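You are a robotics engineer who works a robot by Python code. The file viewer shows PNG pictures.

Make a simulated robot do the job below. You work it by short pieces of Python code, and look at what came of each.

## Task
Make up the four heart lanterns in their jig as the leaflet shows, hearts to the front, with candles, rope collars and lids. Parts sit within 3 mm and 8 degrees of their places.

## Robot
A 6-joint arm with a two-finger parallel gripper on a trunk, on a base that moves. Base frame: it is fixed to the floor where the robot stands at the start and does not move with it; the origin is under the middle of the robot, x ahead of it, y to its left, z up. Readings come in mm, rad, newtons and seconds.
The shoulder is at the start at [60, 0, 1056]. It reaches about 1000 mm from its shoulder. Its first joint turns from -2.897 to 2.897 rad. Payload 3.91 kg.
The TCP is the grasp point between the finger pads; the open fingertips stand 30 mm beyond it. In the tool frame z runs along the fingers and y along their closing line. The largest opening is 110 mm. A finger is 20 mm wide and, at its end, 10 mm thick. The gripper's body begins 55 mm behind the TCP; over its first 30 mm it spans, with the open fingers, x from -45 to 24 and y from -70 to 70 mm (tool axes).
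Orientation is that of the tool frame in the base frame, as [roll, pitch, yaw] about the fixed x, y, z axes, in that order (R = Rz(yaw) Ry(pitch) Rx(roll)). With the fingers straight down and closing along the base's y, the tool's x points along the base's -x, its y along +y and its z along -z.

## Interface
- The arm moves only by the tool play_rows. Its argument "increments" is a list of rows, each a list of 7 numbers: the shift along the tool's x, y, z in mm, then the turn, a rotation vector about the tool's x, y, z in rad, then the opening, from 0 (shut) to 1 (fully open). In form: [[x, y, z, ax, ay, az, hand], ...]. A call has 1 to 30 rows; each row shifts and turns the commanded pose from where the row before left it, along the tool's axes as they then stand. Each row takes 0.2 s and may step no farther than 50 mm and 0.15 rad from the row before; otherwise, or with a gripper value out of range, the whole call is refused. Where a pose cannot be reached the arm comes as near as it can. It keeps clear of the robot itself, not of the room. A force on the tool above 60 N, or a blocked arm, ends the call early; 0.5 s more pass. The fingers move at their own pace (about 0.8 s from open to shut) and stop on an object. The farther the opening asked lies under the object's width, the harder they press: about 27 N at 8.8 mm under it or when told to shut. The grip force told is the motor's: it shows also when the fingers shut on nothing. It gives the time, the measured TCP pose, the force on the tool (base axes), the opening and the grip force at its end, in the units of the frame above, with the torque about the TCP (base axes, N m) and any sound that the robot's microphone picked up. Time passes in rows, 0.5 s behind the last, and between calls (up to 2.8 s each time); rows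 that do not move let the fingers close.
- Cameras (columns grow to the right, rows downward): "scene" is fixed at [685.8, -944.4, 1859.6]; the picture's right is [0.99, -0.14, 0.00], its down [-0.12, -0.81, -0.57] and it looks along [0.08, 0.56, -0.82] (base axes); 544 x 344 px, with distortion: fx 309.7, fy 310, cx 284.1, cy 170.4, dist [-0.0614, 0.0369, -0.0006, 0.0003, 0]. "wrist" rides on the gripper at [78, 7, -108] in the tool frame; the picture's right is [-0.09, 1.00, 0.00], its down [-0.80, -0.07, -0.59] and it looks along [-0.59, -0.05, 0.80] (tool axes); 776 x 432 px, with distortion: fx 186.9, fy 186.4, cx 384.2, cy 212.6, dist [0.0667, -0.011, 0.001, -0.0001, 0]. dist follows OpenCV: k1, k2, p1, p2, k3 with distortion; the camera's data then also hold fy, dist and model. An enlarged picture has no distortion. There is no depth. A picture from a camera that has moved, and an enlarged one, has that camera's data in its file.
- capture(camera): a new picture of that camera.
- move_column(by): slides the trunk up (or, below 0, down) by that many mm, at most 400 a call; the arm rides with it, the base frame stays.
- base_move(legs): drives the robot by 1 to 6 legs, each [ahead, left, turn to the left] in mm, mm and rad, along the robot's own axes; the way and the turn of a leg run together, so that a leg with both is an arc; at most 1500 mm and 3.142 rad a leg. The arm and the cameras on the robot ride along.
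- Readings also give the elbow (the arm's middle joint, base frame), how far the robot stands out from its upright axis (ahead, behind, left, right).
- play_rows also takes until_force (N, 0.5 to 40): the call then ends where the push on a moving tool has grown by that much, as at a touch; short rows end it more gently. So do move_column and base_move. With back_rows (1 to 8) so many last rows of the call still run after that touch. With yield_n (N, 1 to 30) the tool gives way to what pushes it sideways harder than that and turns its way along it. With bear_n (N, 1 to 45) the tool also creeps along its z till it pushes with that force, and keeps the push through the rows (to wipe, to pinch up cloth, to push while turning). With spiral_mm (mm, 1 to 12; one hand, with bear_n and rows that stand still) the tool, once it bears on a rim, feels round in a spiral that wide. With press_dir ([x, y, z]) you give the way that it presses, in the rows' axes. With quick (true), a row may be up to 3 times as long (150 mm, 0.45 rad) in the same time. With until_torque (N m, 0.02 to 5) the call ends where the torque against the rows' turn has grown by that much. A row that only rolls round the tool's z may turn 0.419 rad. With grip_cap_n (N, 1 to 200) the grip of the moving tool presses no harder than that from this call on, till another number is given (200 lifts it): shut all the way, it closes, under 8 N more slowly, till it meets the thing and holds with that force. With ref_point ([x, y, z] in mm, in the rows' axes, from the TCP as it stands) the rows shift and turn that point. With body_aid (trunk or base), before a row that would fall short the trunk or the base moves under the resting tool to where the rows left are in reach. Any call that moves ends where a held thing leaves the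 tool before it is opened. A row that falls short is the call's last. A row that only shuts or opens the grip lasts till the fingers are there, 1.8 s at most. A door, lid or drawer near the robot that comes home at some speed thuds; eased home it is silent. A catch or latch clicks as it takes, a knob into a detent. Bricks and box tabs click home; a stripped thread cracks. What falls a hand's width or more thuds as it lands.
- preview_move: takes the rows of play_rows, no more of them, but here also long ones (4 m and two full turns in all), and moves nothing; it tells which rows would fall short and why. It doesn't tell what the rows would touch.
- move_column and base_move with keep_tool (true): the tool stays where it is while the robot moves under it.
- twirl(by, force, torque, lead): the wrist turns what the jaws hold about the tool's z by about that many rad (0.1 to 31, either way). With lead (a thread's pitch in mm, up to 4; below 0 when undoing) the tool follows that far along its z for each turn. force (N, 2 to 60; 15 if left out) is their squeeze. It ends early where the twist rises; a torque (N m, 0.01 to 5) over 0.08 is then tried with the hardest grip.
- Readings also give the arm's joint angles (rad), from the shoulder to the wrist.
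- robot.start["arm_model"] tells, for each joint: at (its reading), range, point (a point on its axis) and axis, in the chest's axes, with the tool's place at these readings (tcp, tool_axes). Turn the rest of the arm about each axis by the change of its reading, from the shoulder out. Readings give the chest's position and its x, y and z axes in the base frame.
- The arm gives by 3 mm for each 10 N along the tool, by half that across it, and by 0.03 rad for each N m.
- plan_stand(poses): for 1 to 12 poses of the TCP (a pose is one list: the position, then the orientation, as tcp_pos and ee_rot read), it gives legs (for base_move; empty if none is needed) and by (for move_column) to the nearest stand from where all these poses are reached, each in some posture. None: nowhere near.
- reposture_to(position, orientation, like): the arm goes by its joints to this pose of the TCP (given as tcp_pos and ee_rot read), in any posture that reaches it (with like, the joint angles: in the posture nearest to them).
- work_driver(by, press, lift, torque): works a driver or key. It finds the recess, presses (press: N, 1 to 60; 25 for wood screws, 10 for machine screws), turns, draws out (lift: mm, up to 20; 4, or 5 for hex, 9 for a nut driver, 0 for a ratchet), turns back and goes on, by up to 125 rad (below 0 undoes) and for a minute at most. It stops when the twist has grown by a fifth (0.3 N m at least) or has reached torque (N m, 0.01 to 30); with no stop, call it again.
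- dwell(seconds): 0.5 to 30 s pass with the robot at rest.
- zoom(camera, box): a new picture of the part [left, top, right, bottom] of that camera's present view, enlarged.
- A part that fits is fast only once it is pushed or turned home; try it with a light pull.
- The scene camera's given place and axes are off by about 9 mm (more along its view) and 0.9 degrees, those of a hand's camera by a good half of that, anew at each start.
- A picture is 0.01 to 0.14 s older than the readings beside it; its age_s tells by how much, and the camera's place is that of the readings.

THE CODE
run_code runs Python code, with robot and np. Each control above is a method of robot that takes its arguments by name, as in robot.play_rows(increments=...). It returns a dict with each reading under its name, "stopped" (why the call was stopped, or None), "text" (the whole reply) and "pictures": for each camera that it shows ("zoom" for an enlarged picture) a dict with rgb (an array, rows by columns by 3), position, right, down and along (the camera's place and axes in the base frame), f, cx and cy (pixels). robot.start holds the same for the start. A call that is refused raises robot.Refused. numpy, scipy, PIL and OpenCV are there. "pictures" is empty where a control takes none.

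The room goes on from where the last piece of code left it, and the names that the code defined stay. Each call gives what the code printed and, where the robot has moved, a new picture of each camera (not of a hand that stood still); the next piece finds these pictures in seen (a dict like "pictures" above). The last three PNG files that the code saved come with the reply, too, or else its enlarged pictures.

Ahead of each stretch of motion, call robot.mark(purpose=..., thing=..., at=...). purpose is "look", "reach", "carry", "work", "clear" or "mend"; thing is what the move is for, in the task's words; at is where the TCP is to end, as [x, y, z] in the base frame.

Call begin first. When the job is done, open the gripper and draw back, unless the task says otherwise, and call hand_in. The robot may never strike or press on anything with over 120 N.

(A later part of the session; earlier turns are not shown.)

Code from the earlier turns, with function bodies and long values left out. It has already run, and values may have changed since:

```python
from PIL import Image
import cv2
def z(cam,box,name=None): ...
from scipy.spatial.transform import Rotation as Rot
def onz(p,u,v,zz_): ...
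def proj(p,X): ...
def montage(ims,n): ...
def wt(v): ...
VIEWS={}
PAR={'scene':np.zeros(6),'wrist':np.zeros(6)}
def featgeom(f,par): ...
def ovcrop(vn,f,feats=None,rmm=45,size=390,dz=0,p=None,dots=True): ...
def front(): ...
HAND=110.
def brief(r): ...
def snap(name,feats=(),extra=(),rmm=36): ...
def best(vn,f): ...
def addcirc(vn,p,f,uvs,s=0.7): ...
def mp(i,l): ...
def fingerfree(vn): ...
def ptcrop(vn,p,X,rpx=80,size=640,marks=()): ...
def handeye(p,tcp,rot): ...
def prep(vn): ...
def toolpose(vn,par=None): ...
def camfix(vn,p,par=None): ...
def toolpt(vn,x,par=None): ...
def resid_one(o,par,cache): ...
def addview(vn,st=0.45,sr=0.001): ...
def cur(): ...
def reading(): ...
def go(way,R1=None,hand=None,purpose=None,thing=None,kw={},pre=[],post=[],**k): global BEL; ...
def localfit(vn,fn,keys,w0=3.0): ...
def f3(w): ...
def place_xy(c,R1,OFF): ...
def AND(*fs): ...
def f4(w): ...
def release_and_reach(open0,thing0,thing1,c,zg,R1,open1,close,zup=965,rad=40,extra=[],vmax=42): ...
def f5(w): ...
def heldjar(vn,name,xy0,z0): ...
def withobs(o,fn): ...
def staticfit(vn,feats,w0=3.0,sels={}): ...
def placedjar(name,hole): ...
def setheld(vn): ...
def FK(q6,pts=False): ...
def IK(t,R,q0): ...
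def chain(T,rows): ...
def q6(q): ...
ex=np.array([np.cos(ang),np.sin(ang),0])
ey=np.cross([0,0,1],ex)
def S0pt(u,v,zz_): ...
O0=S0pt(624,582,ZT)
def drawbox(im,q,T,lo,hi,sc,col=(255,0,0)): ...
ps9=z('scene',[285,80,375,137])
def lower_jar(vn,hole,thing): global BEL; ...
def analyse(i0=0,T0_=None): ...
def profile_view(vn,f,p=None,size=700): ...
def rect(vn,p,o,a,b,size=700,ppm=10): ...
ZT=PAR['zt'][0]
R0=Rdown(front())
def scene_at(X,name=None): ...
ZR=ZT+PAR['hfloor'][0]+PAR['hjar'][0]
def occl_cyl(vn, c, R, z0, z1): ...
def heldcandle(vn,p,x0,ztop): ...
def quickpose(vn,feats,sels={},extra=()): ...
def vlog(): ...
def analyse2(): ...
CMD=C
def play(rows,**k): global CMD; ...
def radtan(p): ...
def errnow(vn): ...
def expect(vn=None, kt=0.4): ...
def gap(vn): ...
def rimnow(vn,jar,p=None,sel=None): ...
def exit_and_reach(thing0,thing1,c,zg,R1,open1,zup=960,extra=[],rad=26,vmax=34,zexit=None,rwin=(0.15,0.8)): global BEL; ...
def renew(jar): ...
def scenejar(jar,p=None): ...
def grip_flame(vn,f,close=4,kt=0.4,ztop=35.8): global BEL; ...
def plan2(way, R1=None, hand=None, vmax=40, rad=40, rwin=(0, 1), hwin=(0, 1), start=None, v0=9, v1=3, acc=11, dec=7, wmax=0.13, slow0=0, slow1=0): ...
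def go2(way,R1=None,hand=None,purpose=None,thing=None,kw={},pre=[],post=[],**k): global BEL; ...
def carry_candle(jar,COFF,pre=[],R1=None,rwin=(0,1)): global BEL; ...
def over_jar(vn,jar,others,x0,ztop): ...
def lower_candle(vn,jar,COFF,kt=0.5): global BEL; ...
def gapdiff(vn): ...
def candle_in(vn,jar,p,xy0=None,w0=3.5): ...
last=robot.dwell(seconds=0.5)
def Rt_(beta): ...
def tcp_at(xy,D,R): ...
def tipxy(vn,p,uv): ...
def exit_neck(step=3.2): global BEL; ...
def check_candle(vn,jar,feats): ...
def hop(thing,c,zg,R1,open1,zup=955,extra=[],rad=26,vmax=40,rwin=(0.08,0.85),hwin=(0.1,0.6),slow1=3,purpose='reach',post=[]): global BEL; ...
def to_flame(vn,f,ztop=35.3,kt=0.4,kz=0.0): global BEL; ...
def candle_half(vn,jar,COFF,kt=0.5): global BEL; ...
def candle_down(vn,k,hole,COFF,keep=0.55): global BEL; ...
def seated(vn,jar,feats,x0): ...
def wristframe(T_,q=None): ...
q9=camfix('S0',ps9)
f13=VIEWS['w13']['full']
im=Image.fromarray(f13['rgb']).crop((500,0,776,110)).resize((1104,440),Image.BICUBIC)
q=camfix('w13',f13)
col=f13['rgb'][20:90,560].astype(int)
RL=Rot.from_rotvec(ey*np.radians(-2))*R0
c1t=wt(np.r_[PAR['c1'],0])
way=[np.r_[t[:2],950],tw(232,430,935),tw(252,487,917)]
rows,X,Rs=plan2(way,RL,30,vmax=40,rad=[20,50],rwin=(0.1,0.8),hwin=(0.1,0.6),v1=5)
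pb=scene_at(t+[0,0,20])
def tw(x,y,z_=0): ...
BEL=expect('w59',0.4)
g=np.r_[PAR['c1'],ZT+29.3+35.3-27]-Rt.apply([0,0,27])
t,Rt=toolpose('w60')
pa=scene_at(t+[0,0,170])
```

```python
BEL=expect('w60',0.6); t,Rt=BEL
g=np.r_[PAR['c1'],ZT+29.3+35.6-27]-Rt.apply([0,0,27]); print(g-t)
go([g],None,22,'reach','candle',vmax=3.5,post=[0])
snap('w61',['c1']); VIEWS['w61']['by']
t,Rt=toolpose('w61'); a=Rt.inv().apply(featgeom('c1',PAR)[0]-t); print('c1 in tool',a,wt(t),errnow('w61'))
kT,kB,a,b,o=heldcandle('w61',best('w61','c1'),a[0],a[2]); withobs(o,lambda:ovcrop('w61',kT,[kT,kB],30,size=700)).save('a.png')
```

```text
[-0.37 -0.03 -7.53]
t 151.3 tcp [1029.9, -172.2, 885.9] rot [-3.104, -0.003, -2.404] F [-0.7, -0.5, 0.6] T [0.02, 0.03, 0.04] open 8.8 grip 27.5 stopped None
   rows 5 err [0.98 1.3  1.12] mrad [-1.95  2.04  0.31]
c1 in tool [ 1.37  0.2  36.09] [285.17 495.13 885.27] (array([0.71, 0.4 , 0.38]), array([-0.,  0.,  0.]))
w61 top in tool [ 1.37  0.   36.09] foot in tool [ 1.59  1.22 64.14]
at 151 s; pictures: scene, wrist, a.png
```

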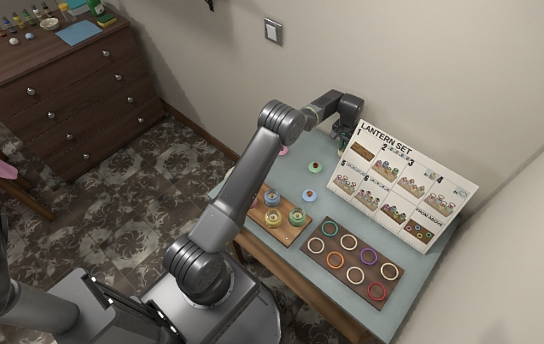

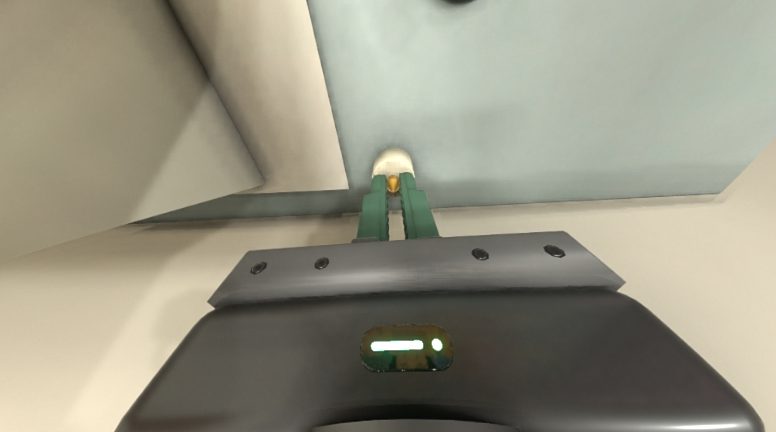

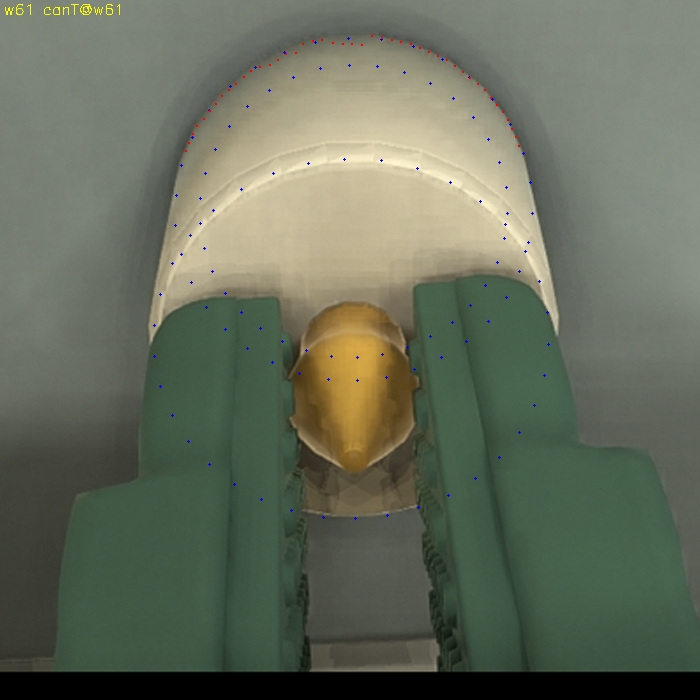

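```python
RP=R0*Rot.from_rotvec(np.radians([1.2,-1.5,0]))
CF=np.array([1.8,1.25,65.4])
BEL=expect(); t,Rt=BEL; tt=wt(t)
c=PAR['pinkJ']+R0.apply([0.2,0.1,0])[:2]-RP.apply(CF)[:2]
way=[np.r_[t[:2],902],tw(245,484,915),tw(205,380,985),np.r_[c,ZR+65.4+30],np.r_[c,ZR+65.4+7]]
kw_=dict(vmax=38,rad=[10,25,60,20],rwin=(0.3,0.85),v0=6,acc=5,slow1=3)
rows,X,Rs=plan2(way,RP,None,**kw_); print(len(rows),[wt(x).round() for x in X[:10]])
go2(way,RP,None,'carry','candle',**kw_)
vn='w62'; k='pinkJ'; snap(vn,[k,'yellowJ','lidY','blueJ'],extra=[[325,130,455,202]]); t,Rt=toolpose(vn)
staticfit(vn,[k,'yellowJ','lidY'],sels={k:occl_cyl(vn,t+Rt.apply([1.7,0.8,50]),19.5,t[2]-66,t[2]-33)})
kT,kB,a,b,o=heldcandle(vn,VIEWS[vn]['tiles'][-1],1.7,36.1); t,Rt=toolpose(vn)
print('foot from rim',featgeom(kB,PAR)[0]-featgeom(k,PAR)[0],errnow(vn),'jar from pocket',PAR[k]-PAR['h1'])
ps=scene_at(featgeom(k,PAR)[0])
montage([withobs(o,lambda:ovcrop(vn,kB,[kT,kB,k],35,size=700)),ovcrop('S0',k,[k,kB],40,size=700,p=ps)],2).save('a.png')
```

```text
20 [array([286., 494., 885.]), array([285., 494., 893.]), array([279., 492., 904.]), array([263., 488., 909.]), array([246., 478., 918.]), array([235., 458., 933.]), array([225., 433., 949.]), array([215., 403., 967.]), array([205., 370., 979.]), array([198., 334., 985.])]
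t 155.7 tcp [632.1, -359.0, 964.6] rot [-3.113, 0.031, -2.405] F [0.0, 0.4, -0.3] T [0.02, -0.01, 0.04] open 8.8 grip 27.3 stopped None
   rows 20 err [ 1.88  1.56 -0.17] mrad [-2.42 -8.7  -0.39]
w62 pose corr [-1.24 -0.92  0.15 -0.59  0.05 -0.5 ] pinkJ:68/0.14 yellowJ:120/0.09 lidY:120/0.10
w62 top in tool [ 1.7  0.  36.1] foot in tool [ 2.03  1.08 64.16]
foot from rim [-0.02  0.47  8.51] (array([-0.02,  0.82,  0.31]), array([-0.  , -0.01,  0.  ])) jar from pocket [-0.28  0.55]
at 156 s; pictures: scene, wrist, a.png
```

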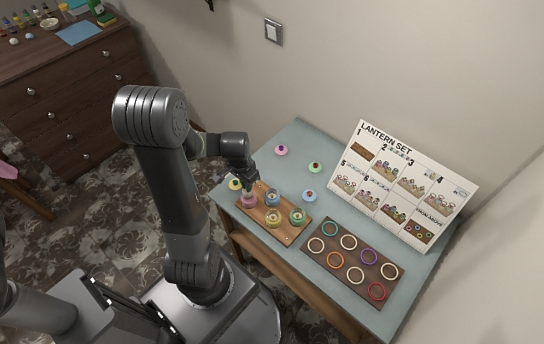

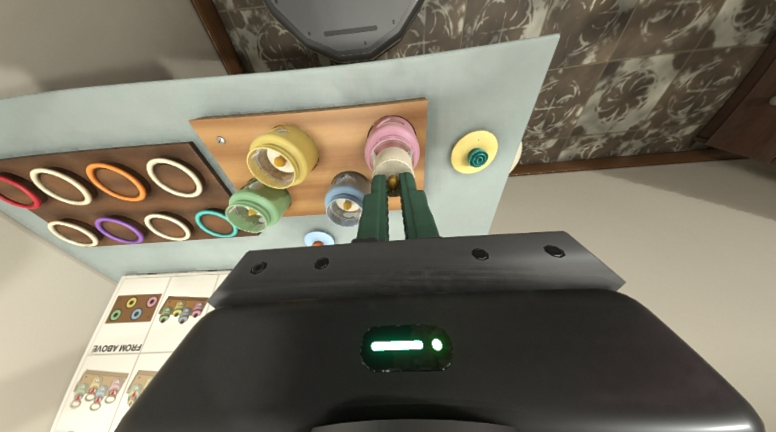

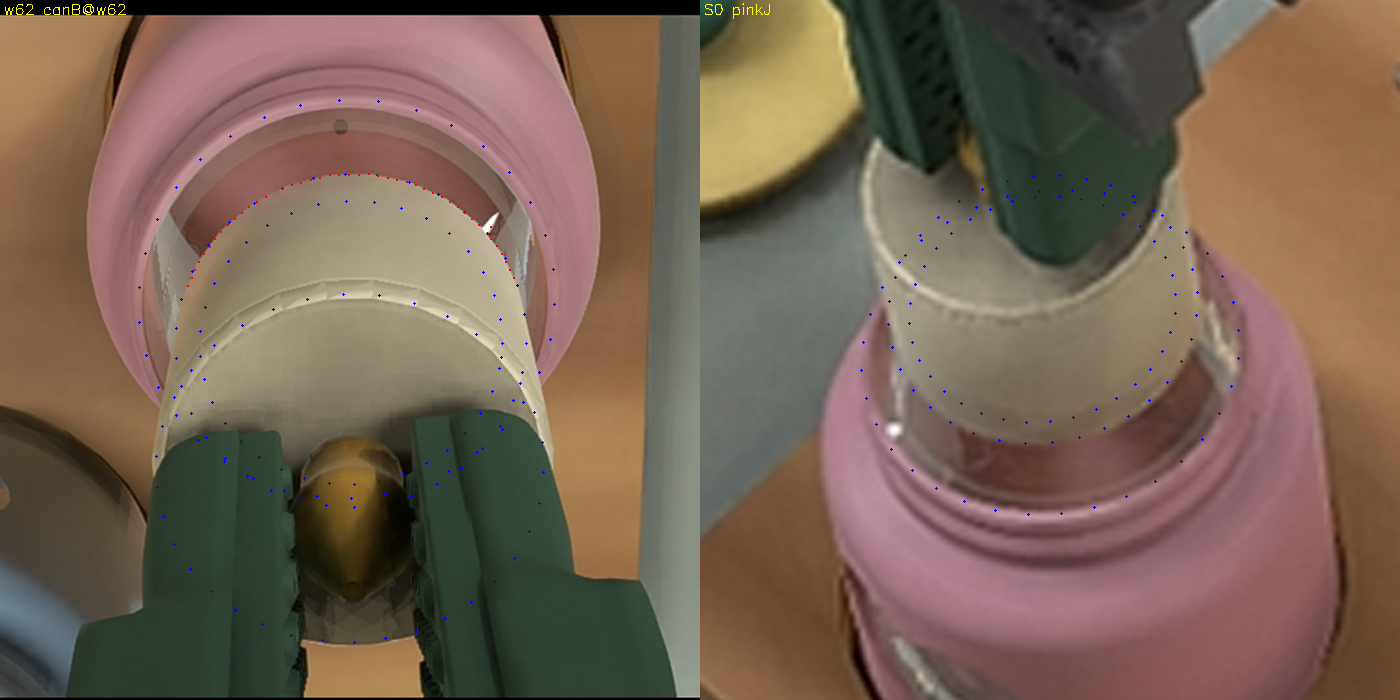

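```python
CF=np.array([2.0,1.1,65.4])
A_=toolpose('w62'); E_=expect(); BEL=(0.5*(A_[0]+E_[0]),A_[1]); t,Rt=BEL; d=PAR['pinkJ']+R0.apply([0.2,0,0])[:2]-(t+Rt.apply(CF))[:2]; print(d)
go2([t+[d[0],d[1],-2.5],np.r_[t[:2]+d,ZR+35]],None,None,'carry','candle',vmax=4.5,rad=1.5,v0=2.5,acc=1,v1=2.5,dec=2,kw=dict(until_force=3))
t,Rt=quickpose('w63',['yellowJ','lidY'],extra=[[325,130,455,202]]); print(t,errnow('w63')); k,o=rimnow('w63','pink')
for n_,x in (('foot',CF),('top',[1.8,0.3,36.1]),('tips',[0,0,30]),('finger top',[0,0,10])): print(n_,(t+Rt.apply(x))[:2]-PAR[k])
```

```text
[-0.37 -0.11]
t 158.1 tcp [632.0, -359.6, 926.4] rot [-3.113, 0.031, -2.405] F [-0.6, -0.1, -1.0] T [0.01, -0.03, 0.05] open 8.8 grip 26.9 stopped None
   rows 10 err [ 2.1   0.72 -0.97] mrad [-1.36 -1.93 -0.4 ]
w63 pose corr [-0.4   0.26 -0.16  0.51  0.21 -0.44] yellowJ:119/0.05 lidY:120/0.10
[ 630.67 -359.02  926.4 ] (array([ 1.18,  0.07, -0.82]), array([-0.  , -0.01, -0.  ]))
w63 jar at [ 630.55 -360.79] in tool [ 2.35 -0.31 33.99]
foot [0.63 1.31]
top [0.09 0.82]
tips [1.37 1.8 ]
finger top [0.54 1.78]
at 158 s; pictures: scene, wrist, a.png
```

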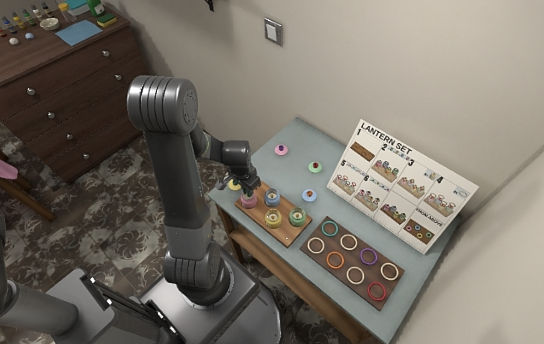

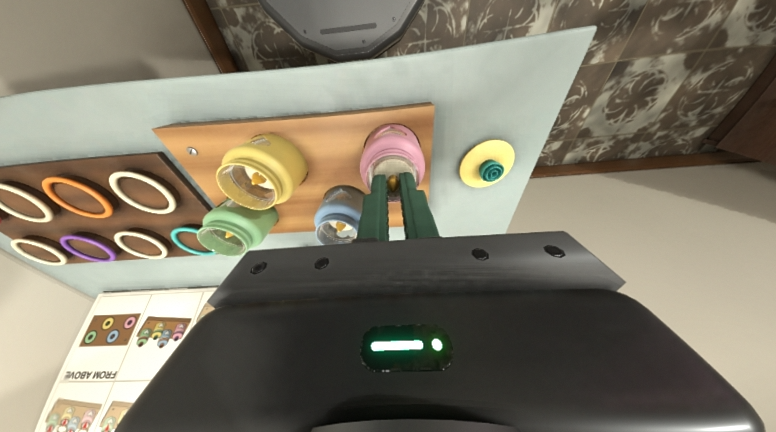

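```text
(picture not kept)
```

```python
BEL=toolpose('w63'); t,Rt=BEL; d=np.array([-0.6,-0.95]); zend=ZR-60+3.4+65.4+0.4
go2([t+[d[0],d[1],-1.5],np.r_[t[:2]+d,zend-0.6]],None,None,'carry','candle',vmax=3.5,rad=0.8,v0=1.2,acc=0.8,v1=1.3,dec=2,slow1=2.5,kw=dict(until_force=3),post=[HAND]*2)
t,Rt=quickpose('w64',['yellowJ','lidY'],extra=[[325,140,455,212]]); print(t,errnow('w64')); k,o=rimnow('w64','pink')
for n_,x in (('foot',CF),('tips',[0,0,30]),('finger top',[0,0,10])): print(n_,(t+Rt.apply(x))-np.r_[PAR[k],ZR-60],(t+Rt.apply(x))[:2]-PAR['h1'])
```

```text
t 160.7 tcp [630.2, -359.8, 902.0] rot [-3.113, 0.031, -2.404] F [-0.1, -0.6, 0.2] T [0.02, -0.01, 0.0] open 8.8 grip 26.6 stopped None mean force: [0.25, -0.29, 0.56]
   rows 12 err [0.13 0.17 1.03] mrad [-1.38 -0.46  0.87]
w64 pose corr [-0.24 -0.28 -0.75  0.45  0.09 -0.99] yellowJ:118/0.06 lidY:118/0.16
[ 629.76 -360.22  901.68] (array([ 0.89,  0.03, -0.12]), array([-0.  , -0.01,  0.  ]))
w64 jar at [ 630.54 -360.78] in tool [ 0.09 -0.69  9.33]
foot [-0.3   0.1   3.87] [-0.51  0.52]
tips [ 0.46  0.59 39.34] [0.26 1.01]
finger top [-0.36  0.57 59.32] [-0.57  0.99]
at 161 s; pictures: scene, wrist, a.png
```

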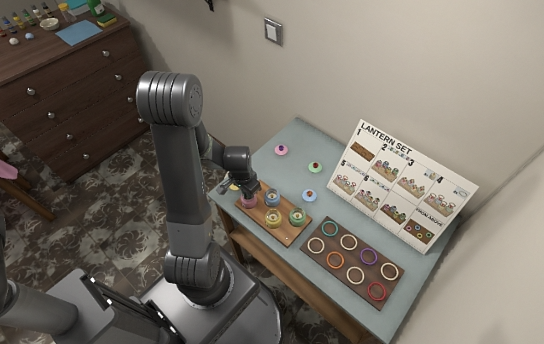

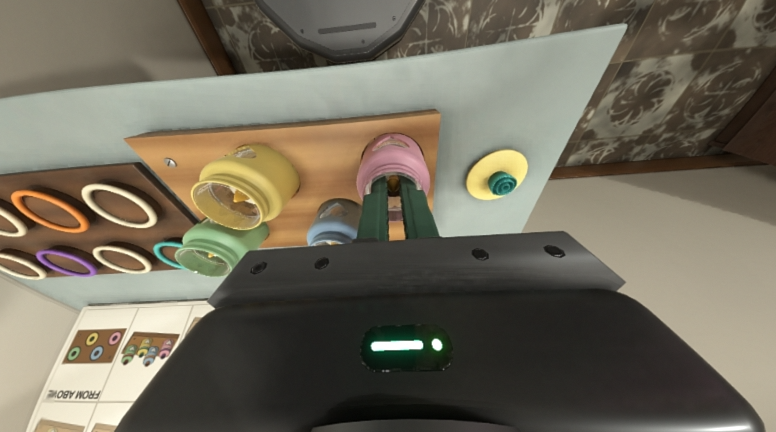

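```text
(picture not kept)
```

```python
robot.mark(purpose='clear',thing='candle',at=[float(x) for x in t+[0,0,25]])
play([[0,0,0,0,0,0,12.0/110]]*4)
snap('w65',[],extra=[[325,140,455,212]]); gapdiff('w65')
montage([Image.fromarray(gap(v)['rgb']).crop((200,100,620,436)).resize((840,672),Image.BICUBIC).point(lambda v:int(255*(v/255)**0.6)) for v in ('w64','w65')],2).save('a.png')
```

```text
t 161.7 tcp [630.1, -360.0, 901.8] rot [-3.113, 0.031, -2.404] F [0.4, -0.4, 0.8] T [0.03, 0.03, 0.02] open 11.9 grip 0.1 stopped None mean force: [0.13, 0.27, 0.62]
w65 reading 11.9 gap 11.74
at 162 s; pictures: scene, wrist, a.png
```

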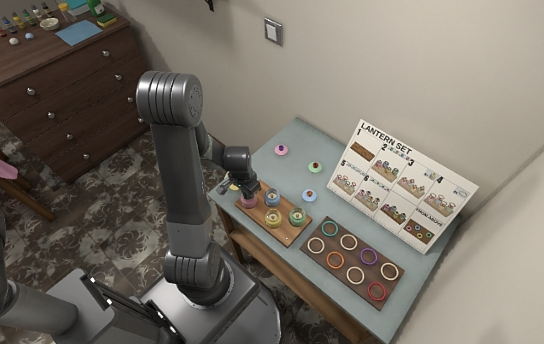

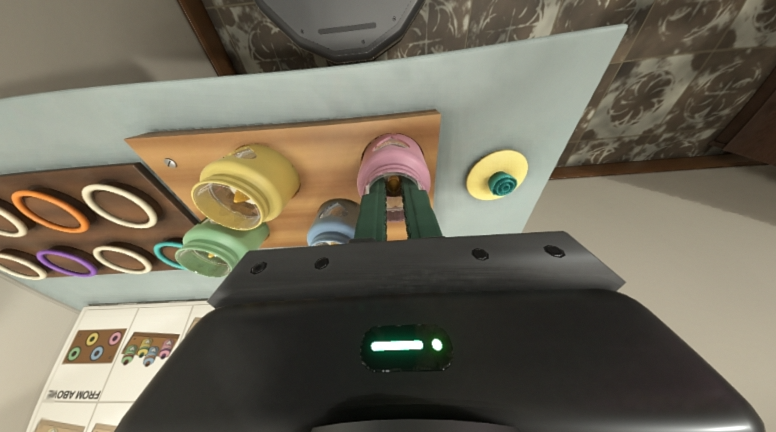

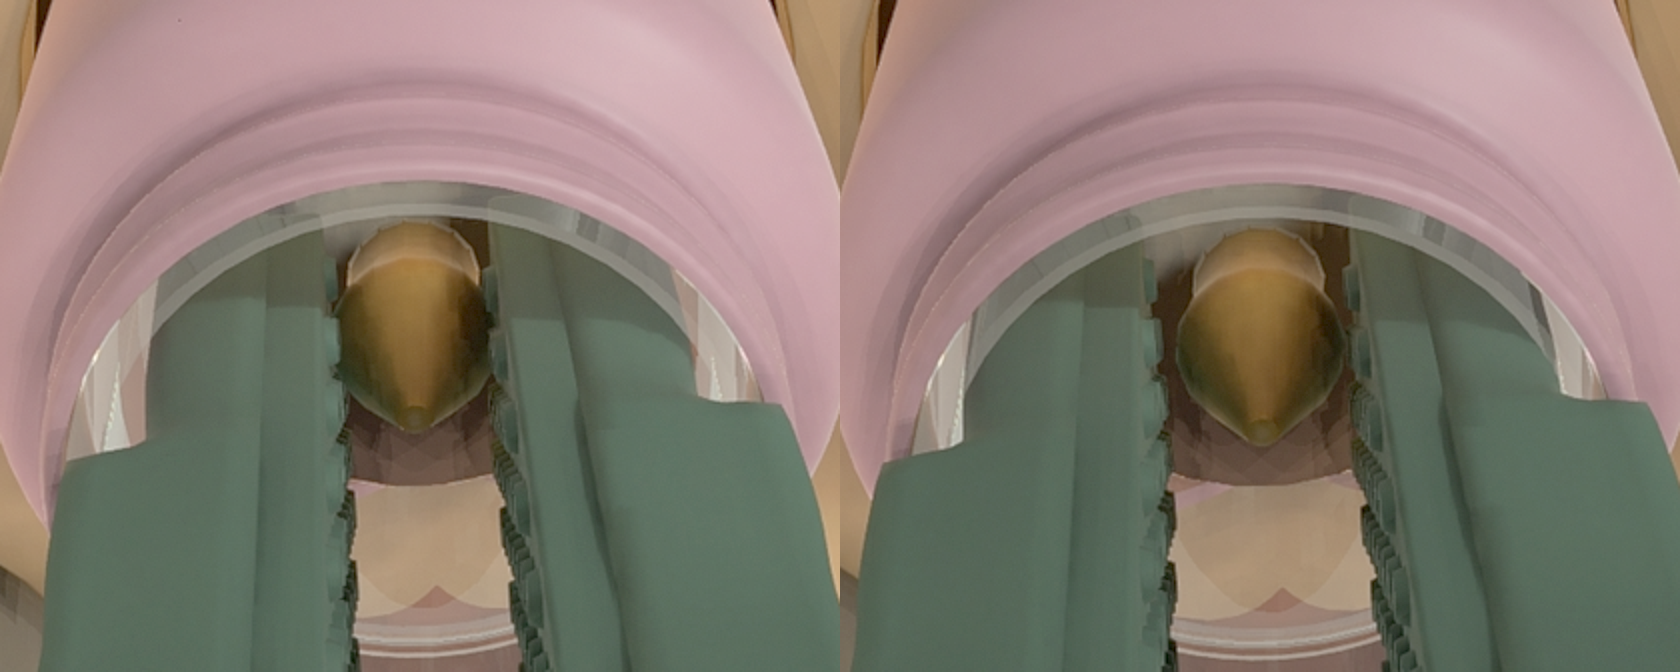

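```python
A_=toolpose('w64'); E_=expect(); BEL=(0.5*(A_[0]+E_[0]),A_[1])
go([tcp_at(PAR['h1']+[-0.1,0.3],12.5,R0)],R0,None,'clear','candle',vmax=2.2,rwin=(0,0.5))
t,Rt=quickpose('w66',['yellowJ','lidY'],extra=[[325,140,455,212]]); print(t,errnow('w66')); k,o=rimnow('w66','pink')
ps=scene_at(featgeom('pinkJ',PAR)[0])
montage([Image.fromarray(gap('w66')['rgb']).crop((200,50,620,386)).resize((840,672),Image.BICUBIC).point(lambda v:int(255*(v/255)**0.6)),ovcrop('S0',k,[k,'h1'],rmm=50,size=672,p=ps,dz=-20)],2).save('a.png')
```

```text
t 163.2 tcp [630.6, -361.4, 907.5] rot [-3.137, -0.004, -2.403] F [-0.1, -0.6, 0.0] T [0.01, 0.0, -0.01] open 12.1 grip 0.0 stopped None
   rows 7 err [-0.04 -0.5  -2.37] mrad [-6.09 -0.13  2.11]
w66 pose corr [ 0.26  0.12 -0.1   0.45 -0.17 -0.77] yellowJ:119/0.04 lidY:120/0.13
[ 630.42 -360.96  908.41] (array([-0.13,  0.25, -1.52]), array([-0.01, -0.01,  0.  ]))
w66 jar at [ 630.54 -361.04] in tool [-0.09 -0.09 16.03]
at 163 s; pictures: scene, wrist, a.png
```

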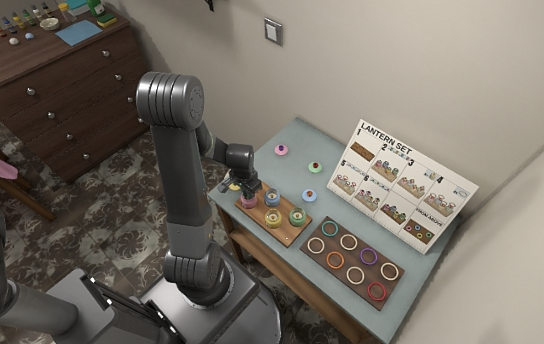

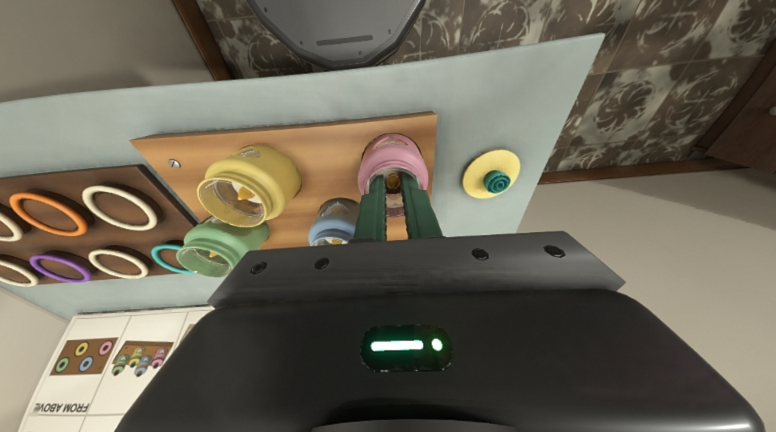

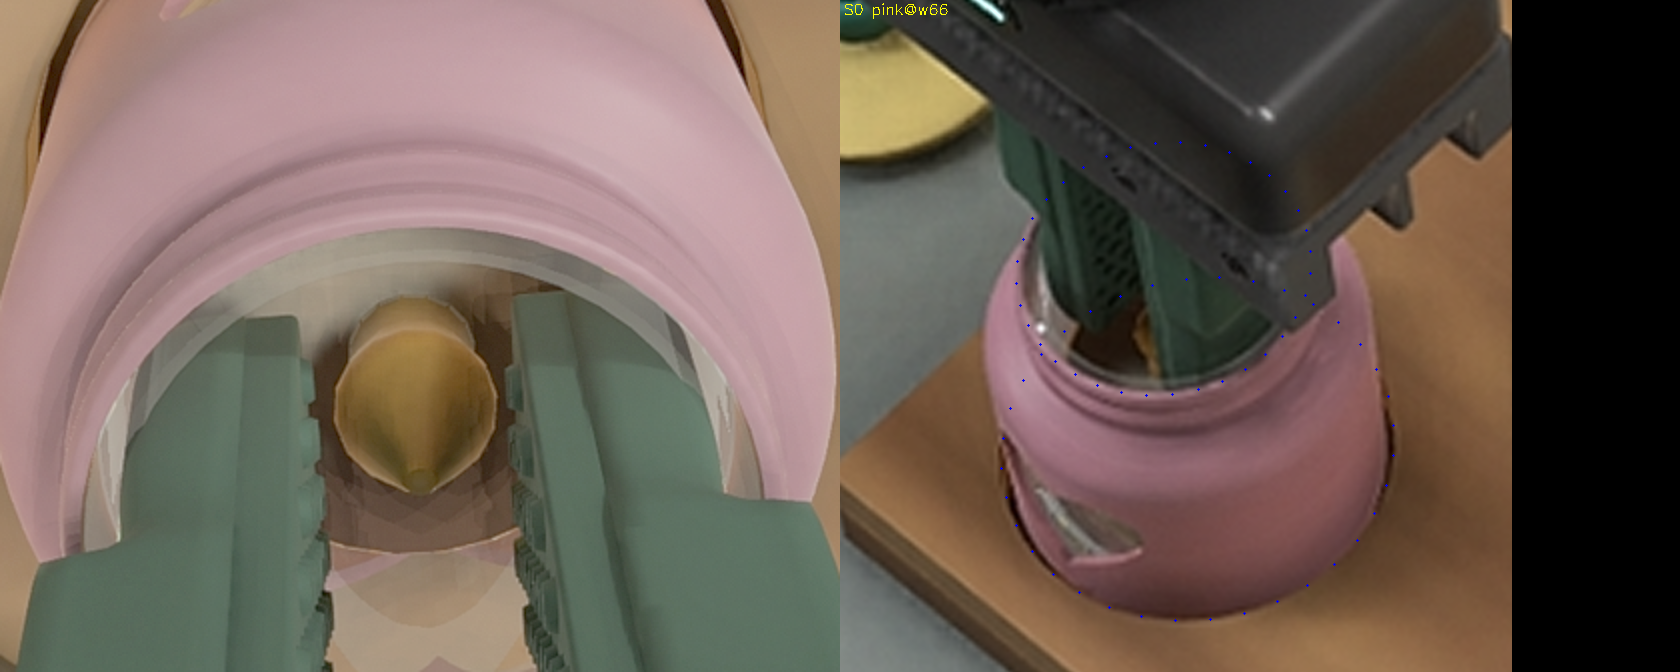

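```python
exit_neck(); renew('pink')
check_candle('w67','pink',['yellowJ','lidY'])
def profile(vn,p,c,size=700,ppm=10,ztop=65):
    q=camfix(vn,p); c=np.array(c,float); v=c[:2]-q['position'][:2]; v/=np.linalg.norm(v); s=np.array([v[1],-v[0],0])
    g=np.mgrid[0:size,0:size]; X=c+((g[1]-size/2)/ppm)[...,None]*s+(ztop-g[0]/ppm)[...,None]*np.array([0,0,1.]); uv=proj(q,X.reshape(-1,3)).reshape(size,size,2).astype(np.float32)
    im=cv2.remap(p['rgb'],uv[...,0],uv[...,1],cv2.INTER_CUBIC); im=(255*(im/255)**0.7).astype(np.uint8)
    for h in range(ztop//5*5,int(ztop-size/ppm),-5): y=int((ztop-h)*ppm); cv2.line(im,(0,y),(25,y),(255,0,0),1); cv2.putText(im,str(h),(28,y+4),0,0.45,(255,0,0),1)
    for x in range(-30,31,5): cv2.line(im,(size//2+x*ppm,0),(size//2+x*ppm,15),(255,0,0),1)
    return Image.fromarray(im)
montage([profile('w3',best('w3','green'),np.r_[PAR['green'],ZT],ztop=75),profile('w2',best('w2','blue'),np.r_[PAR['blue'],ZT],ztop=78),profile('w4',best('w4','cr1'),np.r_[PAR['cr1'],ZT],ztop=45),profile('w7',best('w7','cr3'),np.r_[PAR['cr3'],ZT],ztop=45)],2).save('b.png')
```

```text
t 164.8 tcp [632.0, -358.4, 924.5] rot [-3.137, -0.004, -2.403] F [0.2, -0.5, 0.0] T [0.01, -0.01, 0.01] open 12.1 grip 0.1 stopped None
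w67 pose corr [ 0.42 -0.31  0.49  0.21 -0.38 -0.84] yellowJ:119/0.07 lidY:120/0.13
w67 jar at [ 631.18 -360.98] in tool [ 1.06 -1.6  33.38]
candle from jar [-0.3   0.16] from pocket [0.14 0.38] jar from pocket [0.44 0.23]
at 165 s; pictures: scene, wrist, a.png, b.png
```

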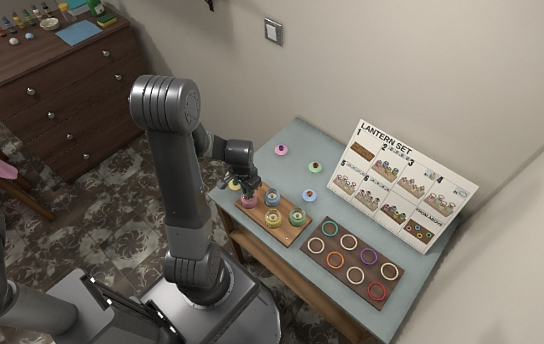

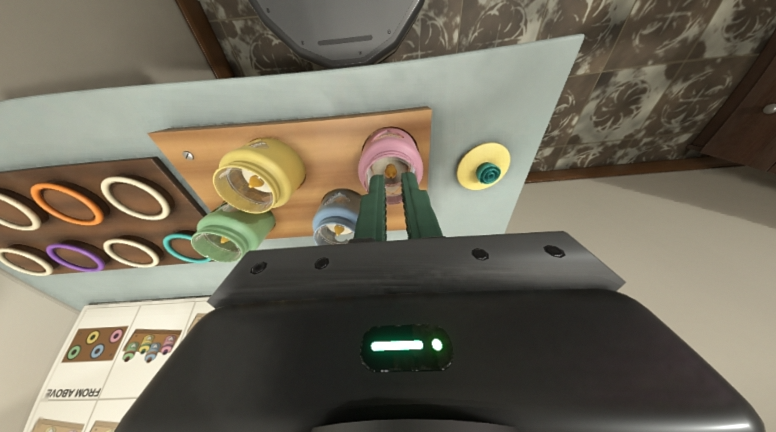

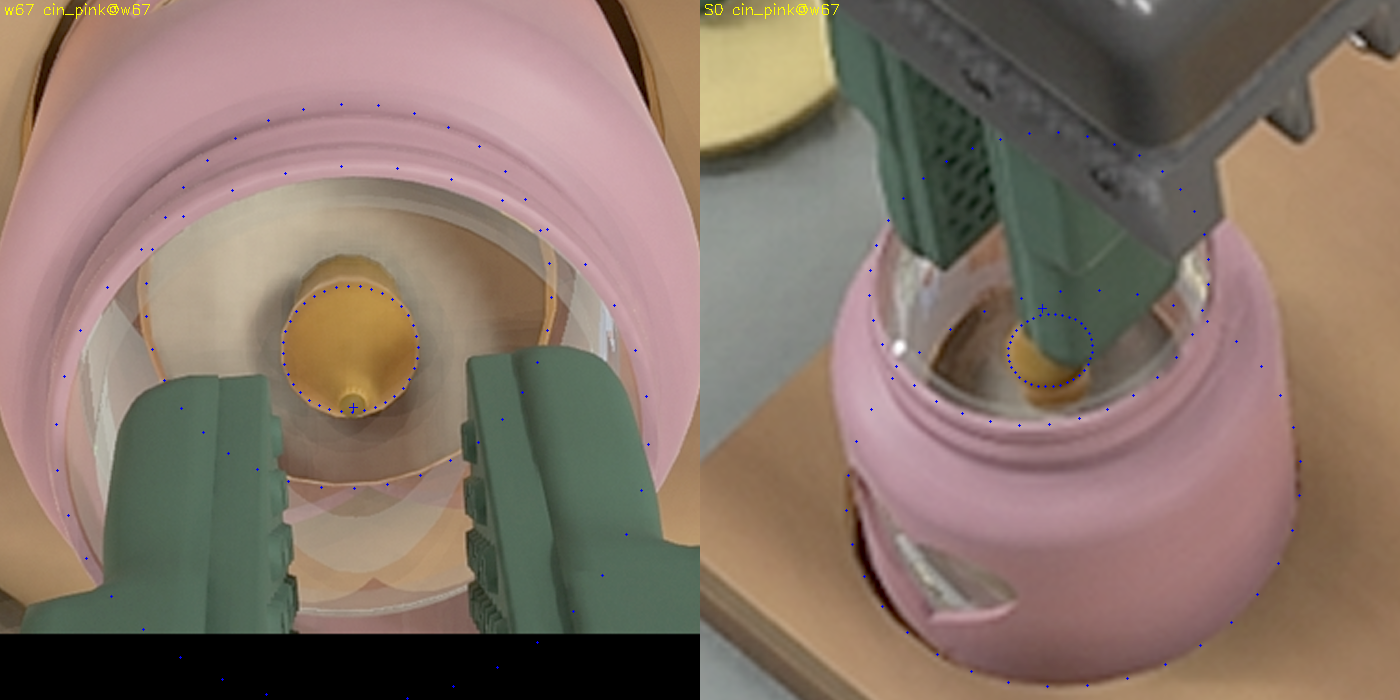

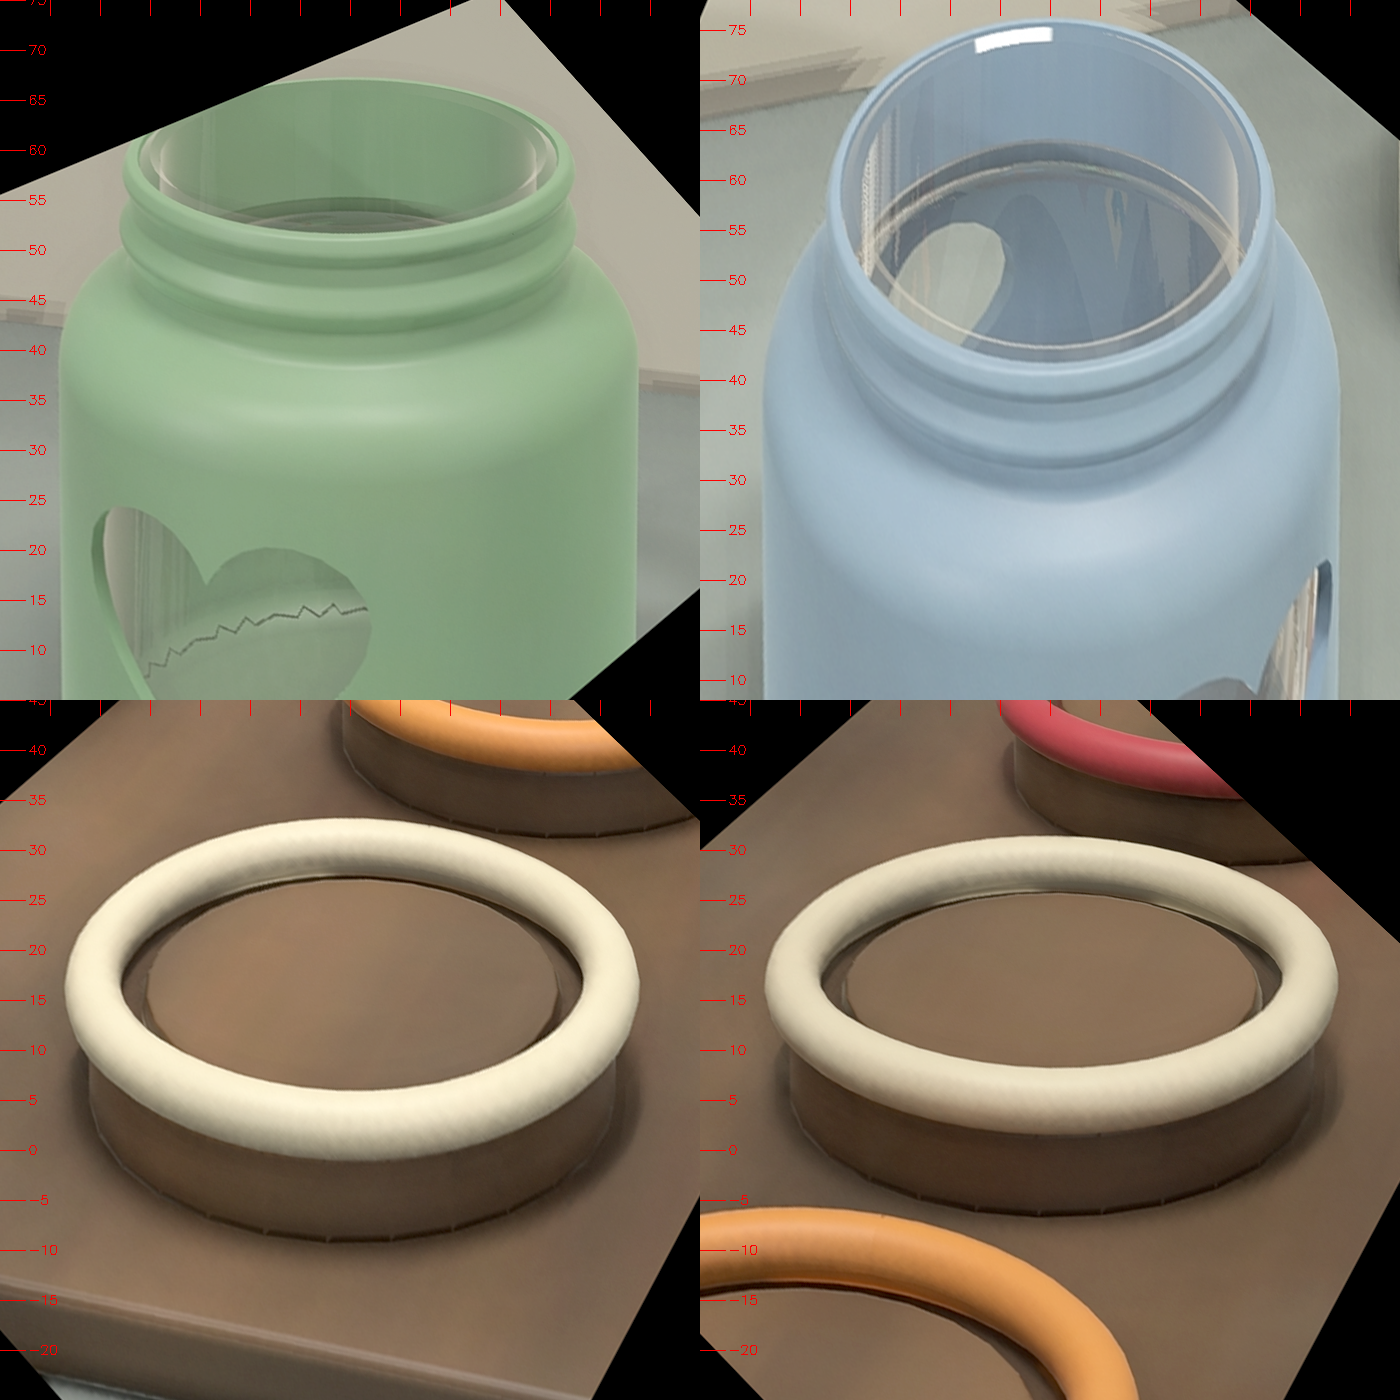

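```python
import inspect
from PIL import Image
a=robot.capture(camera='scene'); 
Image.fromarray(a['pictures']['scene']['rgb']).resize((1088,688)).save('/tmp/s.png')
ps=scene_at(np.r_[PAR['cr1'],ZT+18]); 
Image.fromarray(ps['rgb']).save('/tmp/s_cr1.png')
b=robot.capture(camera='wrist'); Image.fromarray(b['pictures']['wrist']['rgb']).save('/tmp/w.png')
print(ps['rgb'].shape, last['joint angles'], last['trunk travel left (down, up)'], last['chest position'])
```

```text
(346, 544, 3) [-0.572, 0.492, 0.0, 2.063, -0.002, 0.59, 0.567] [-471.0, 69.0] [440.0, -686.4, 1055.5]
at 165 s; pictures: s.png, s_cr1.png, w.png
```

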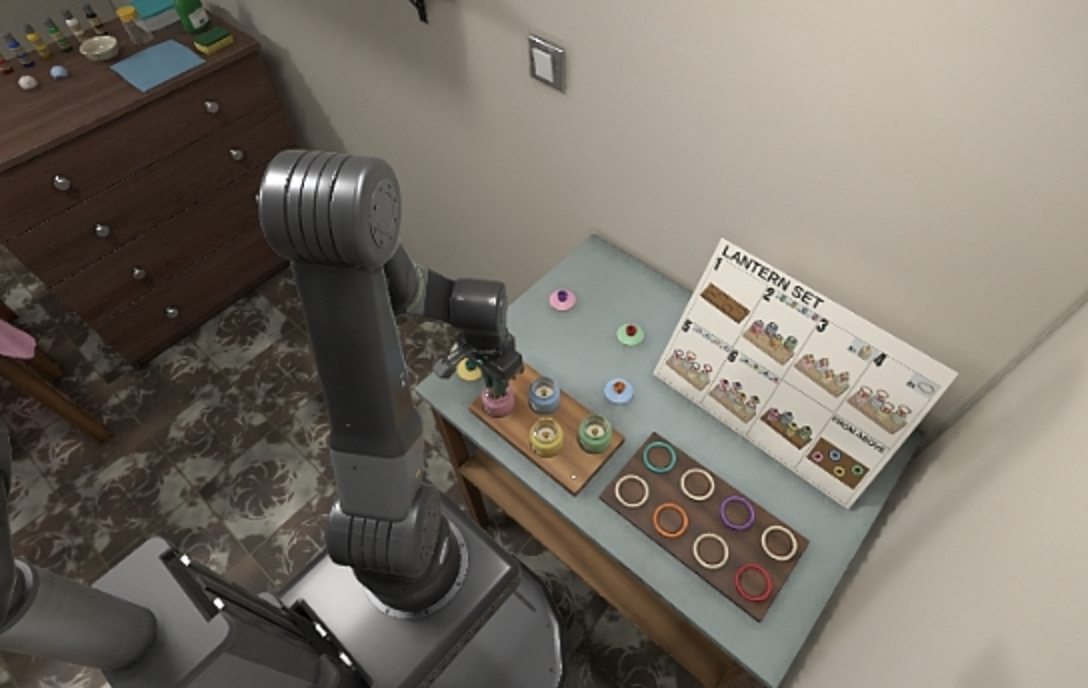

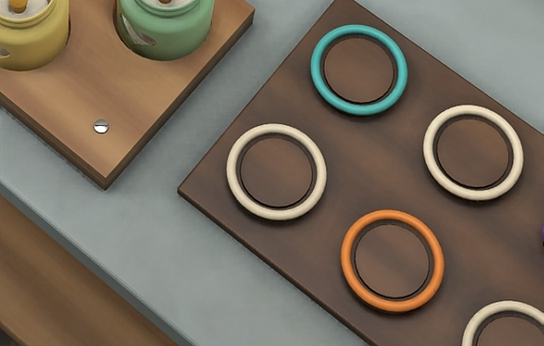

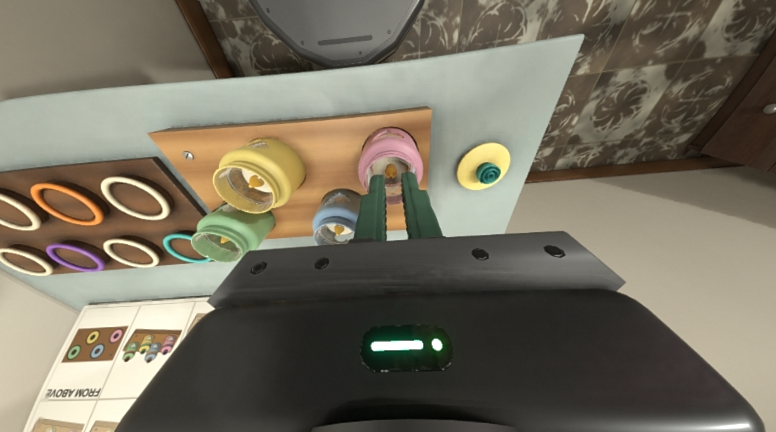

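```python
ZRING=ZT+17.6
ZG_RING=ZRING+26.5
hop('cream rope collar',PAR['cr1'],ZG_RING,R0,68,zup=950)
quickpose('w68',['cr1','teal','orange','cr2','h4f'][:4],extra=[[310,125,470,215]])
print(errnow('w68'))
```

```text
t 168.4 tcp [847.9, -556.6, 863.8] rot [-3.137, -0.003, -2.404] F [0.0, 0.0, 0.3] T [0.0, 0.02, -0.01] open 68.5 grip 0.0 stopped None
   rows 15 err [ 1.33  1.79 -0.2 ] mrad [-5.42 -0.87  1.11]
w68 pose corr [ 0.38 -0.9  -0.41 -0.09  0.02 -0.12] cr1:120/0.18 cr1:120/0.12 orange:85/0.13 orange:87/0.13
(array([ 0.81,  0.09, -0.07]), array([-0., -0.,  0.]))
at 168 s; pictures: scene, wrist, a.png
```

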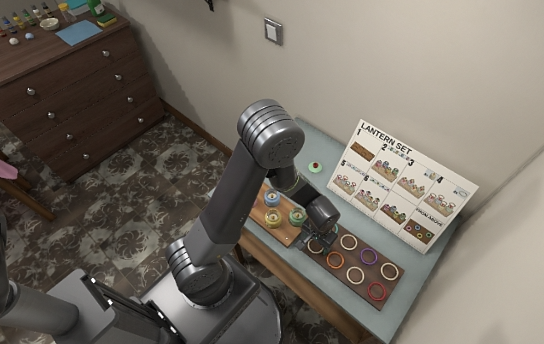

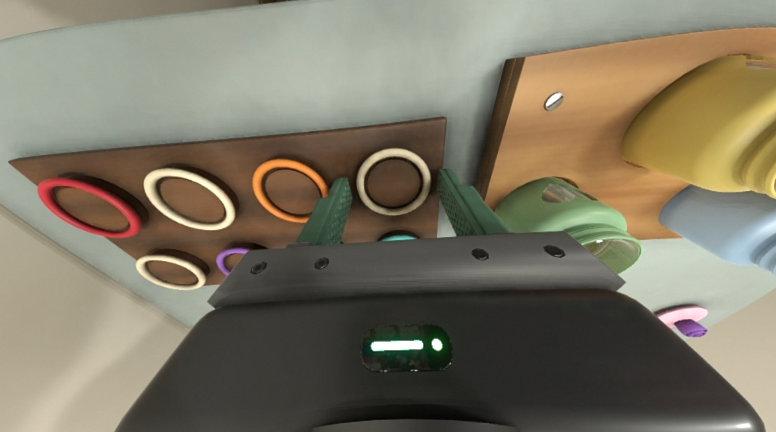

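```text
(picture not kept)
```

```python
def tiles(vn): 
    v=VIEWS[vn]; return v
print(type(VIEWS['w68']), VIEWS['w68'].keys() if isinstance(VIEWS['w68'],dict) else len(VIEWS['w68']))
tp,tR=toolpose('w68'); print('tool',tp, 'ring in tool', tR.inv().apply(featgeom('cr1',PAR)[0]-tp))
p=z('wrist',[310,125,470,215],'/tmp/a.png')
```

```text
<class 'dict'> dict_keys(['cam', 'full', 'tiles', 'tcp', 'rot', 'opening', 'by', 'Rm', 'tm'])
tool [ 847.7  -557.4   863.93] ring in tool [ 1.45  0.12 26.31]
at 168 s; pictures: a.png
```

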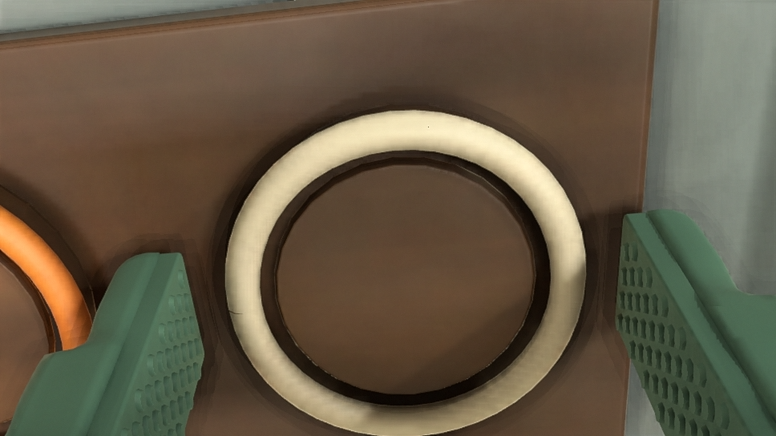

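```python
def grip(op,thing,n=3,purpose='reach'):
    global HAND
    robot.mark(purpose=purpose,thing=thing,at=[float(x) for x in CMD[0]])
    r=play([[0,0,0,0,0,0,op/110.]]*n); HAND=op
    return r
r=grip(52.0,'cream rope collar',n=2)
print(HAND)
snap('w69',['cr1','orange'],extra=[[320,135,470,219]])
p=z('wrist',[320,135,470,219],'/tmp/a.png')
```

```text
t 169.7 tcp [847.2, -557.9, 863.8] rot [-3.139, -0.004, -2.404] F [-0.9, -0.2, 0.7] T [-0.01, 0.03, -0.02] open 56.3 grip 13.1 stopped None mean force: [0.01, 0.04, 0.13]
52.0
at 170 s; pictures: scene, wrist, a.png
```

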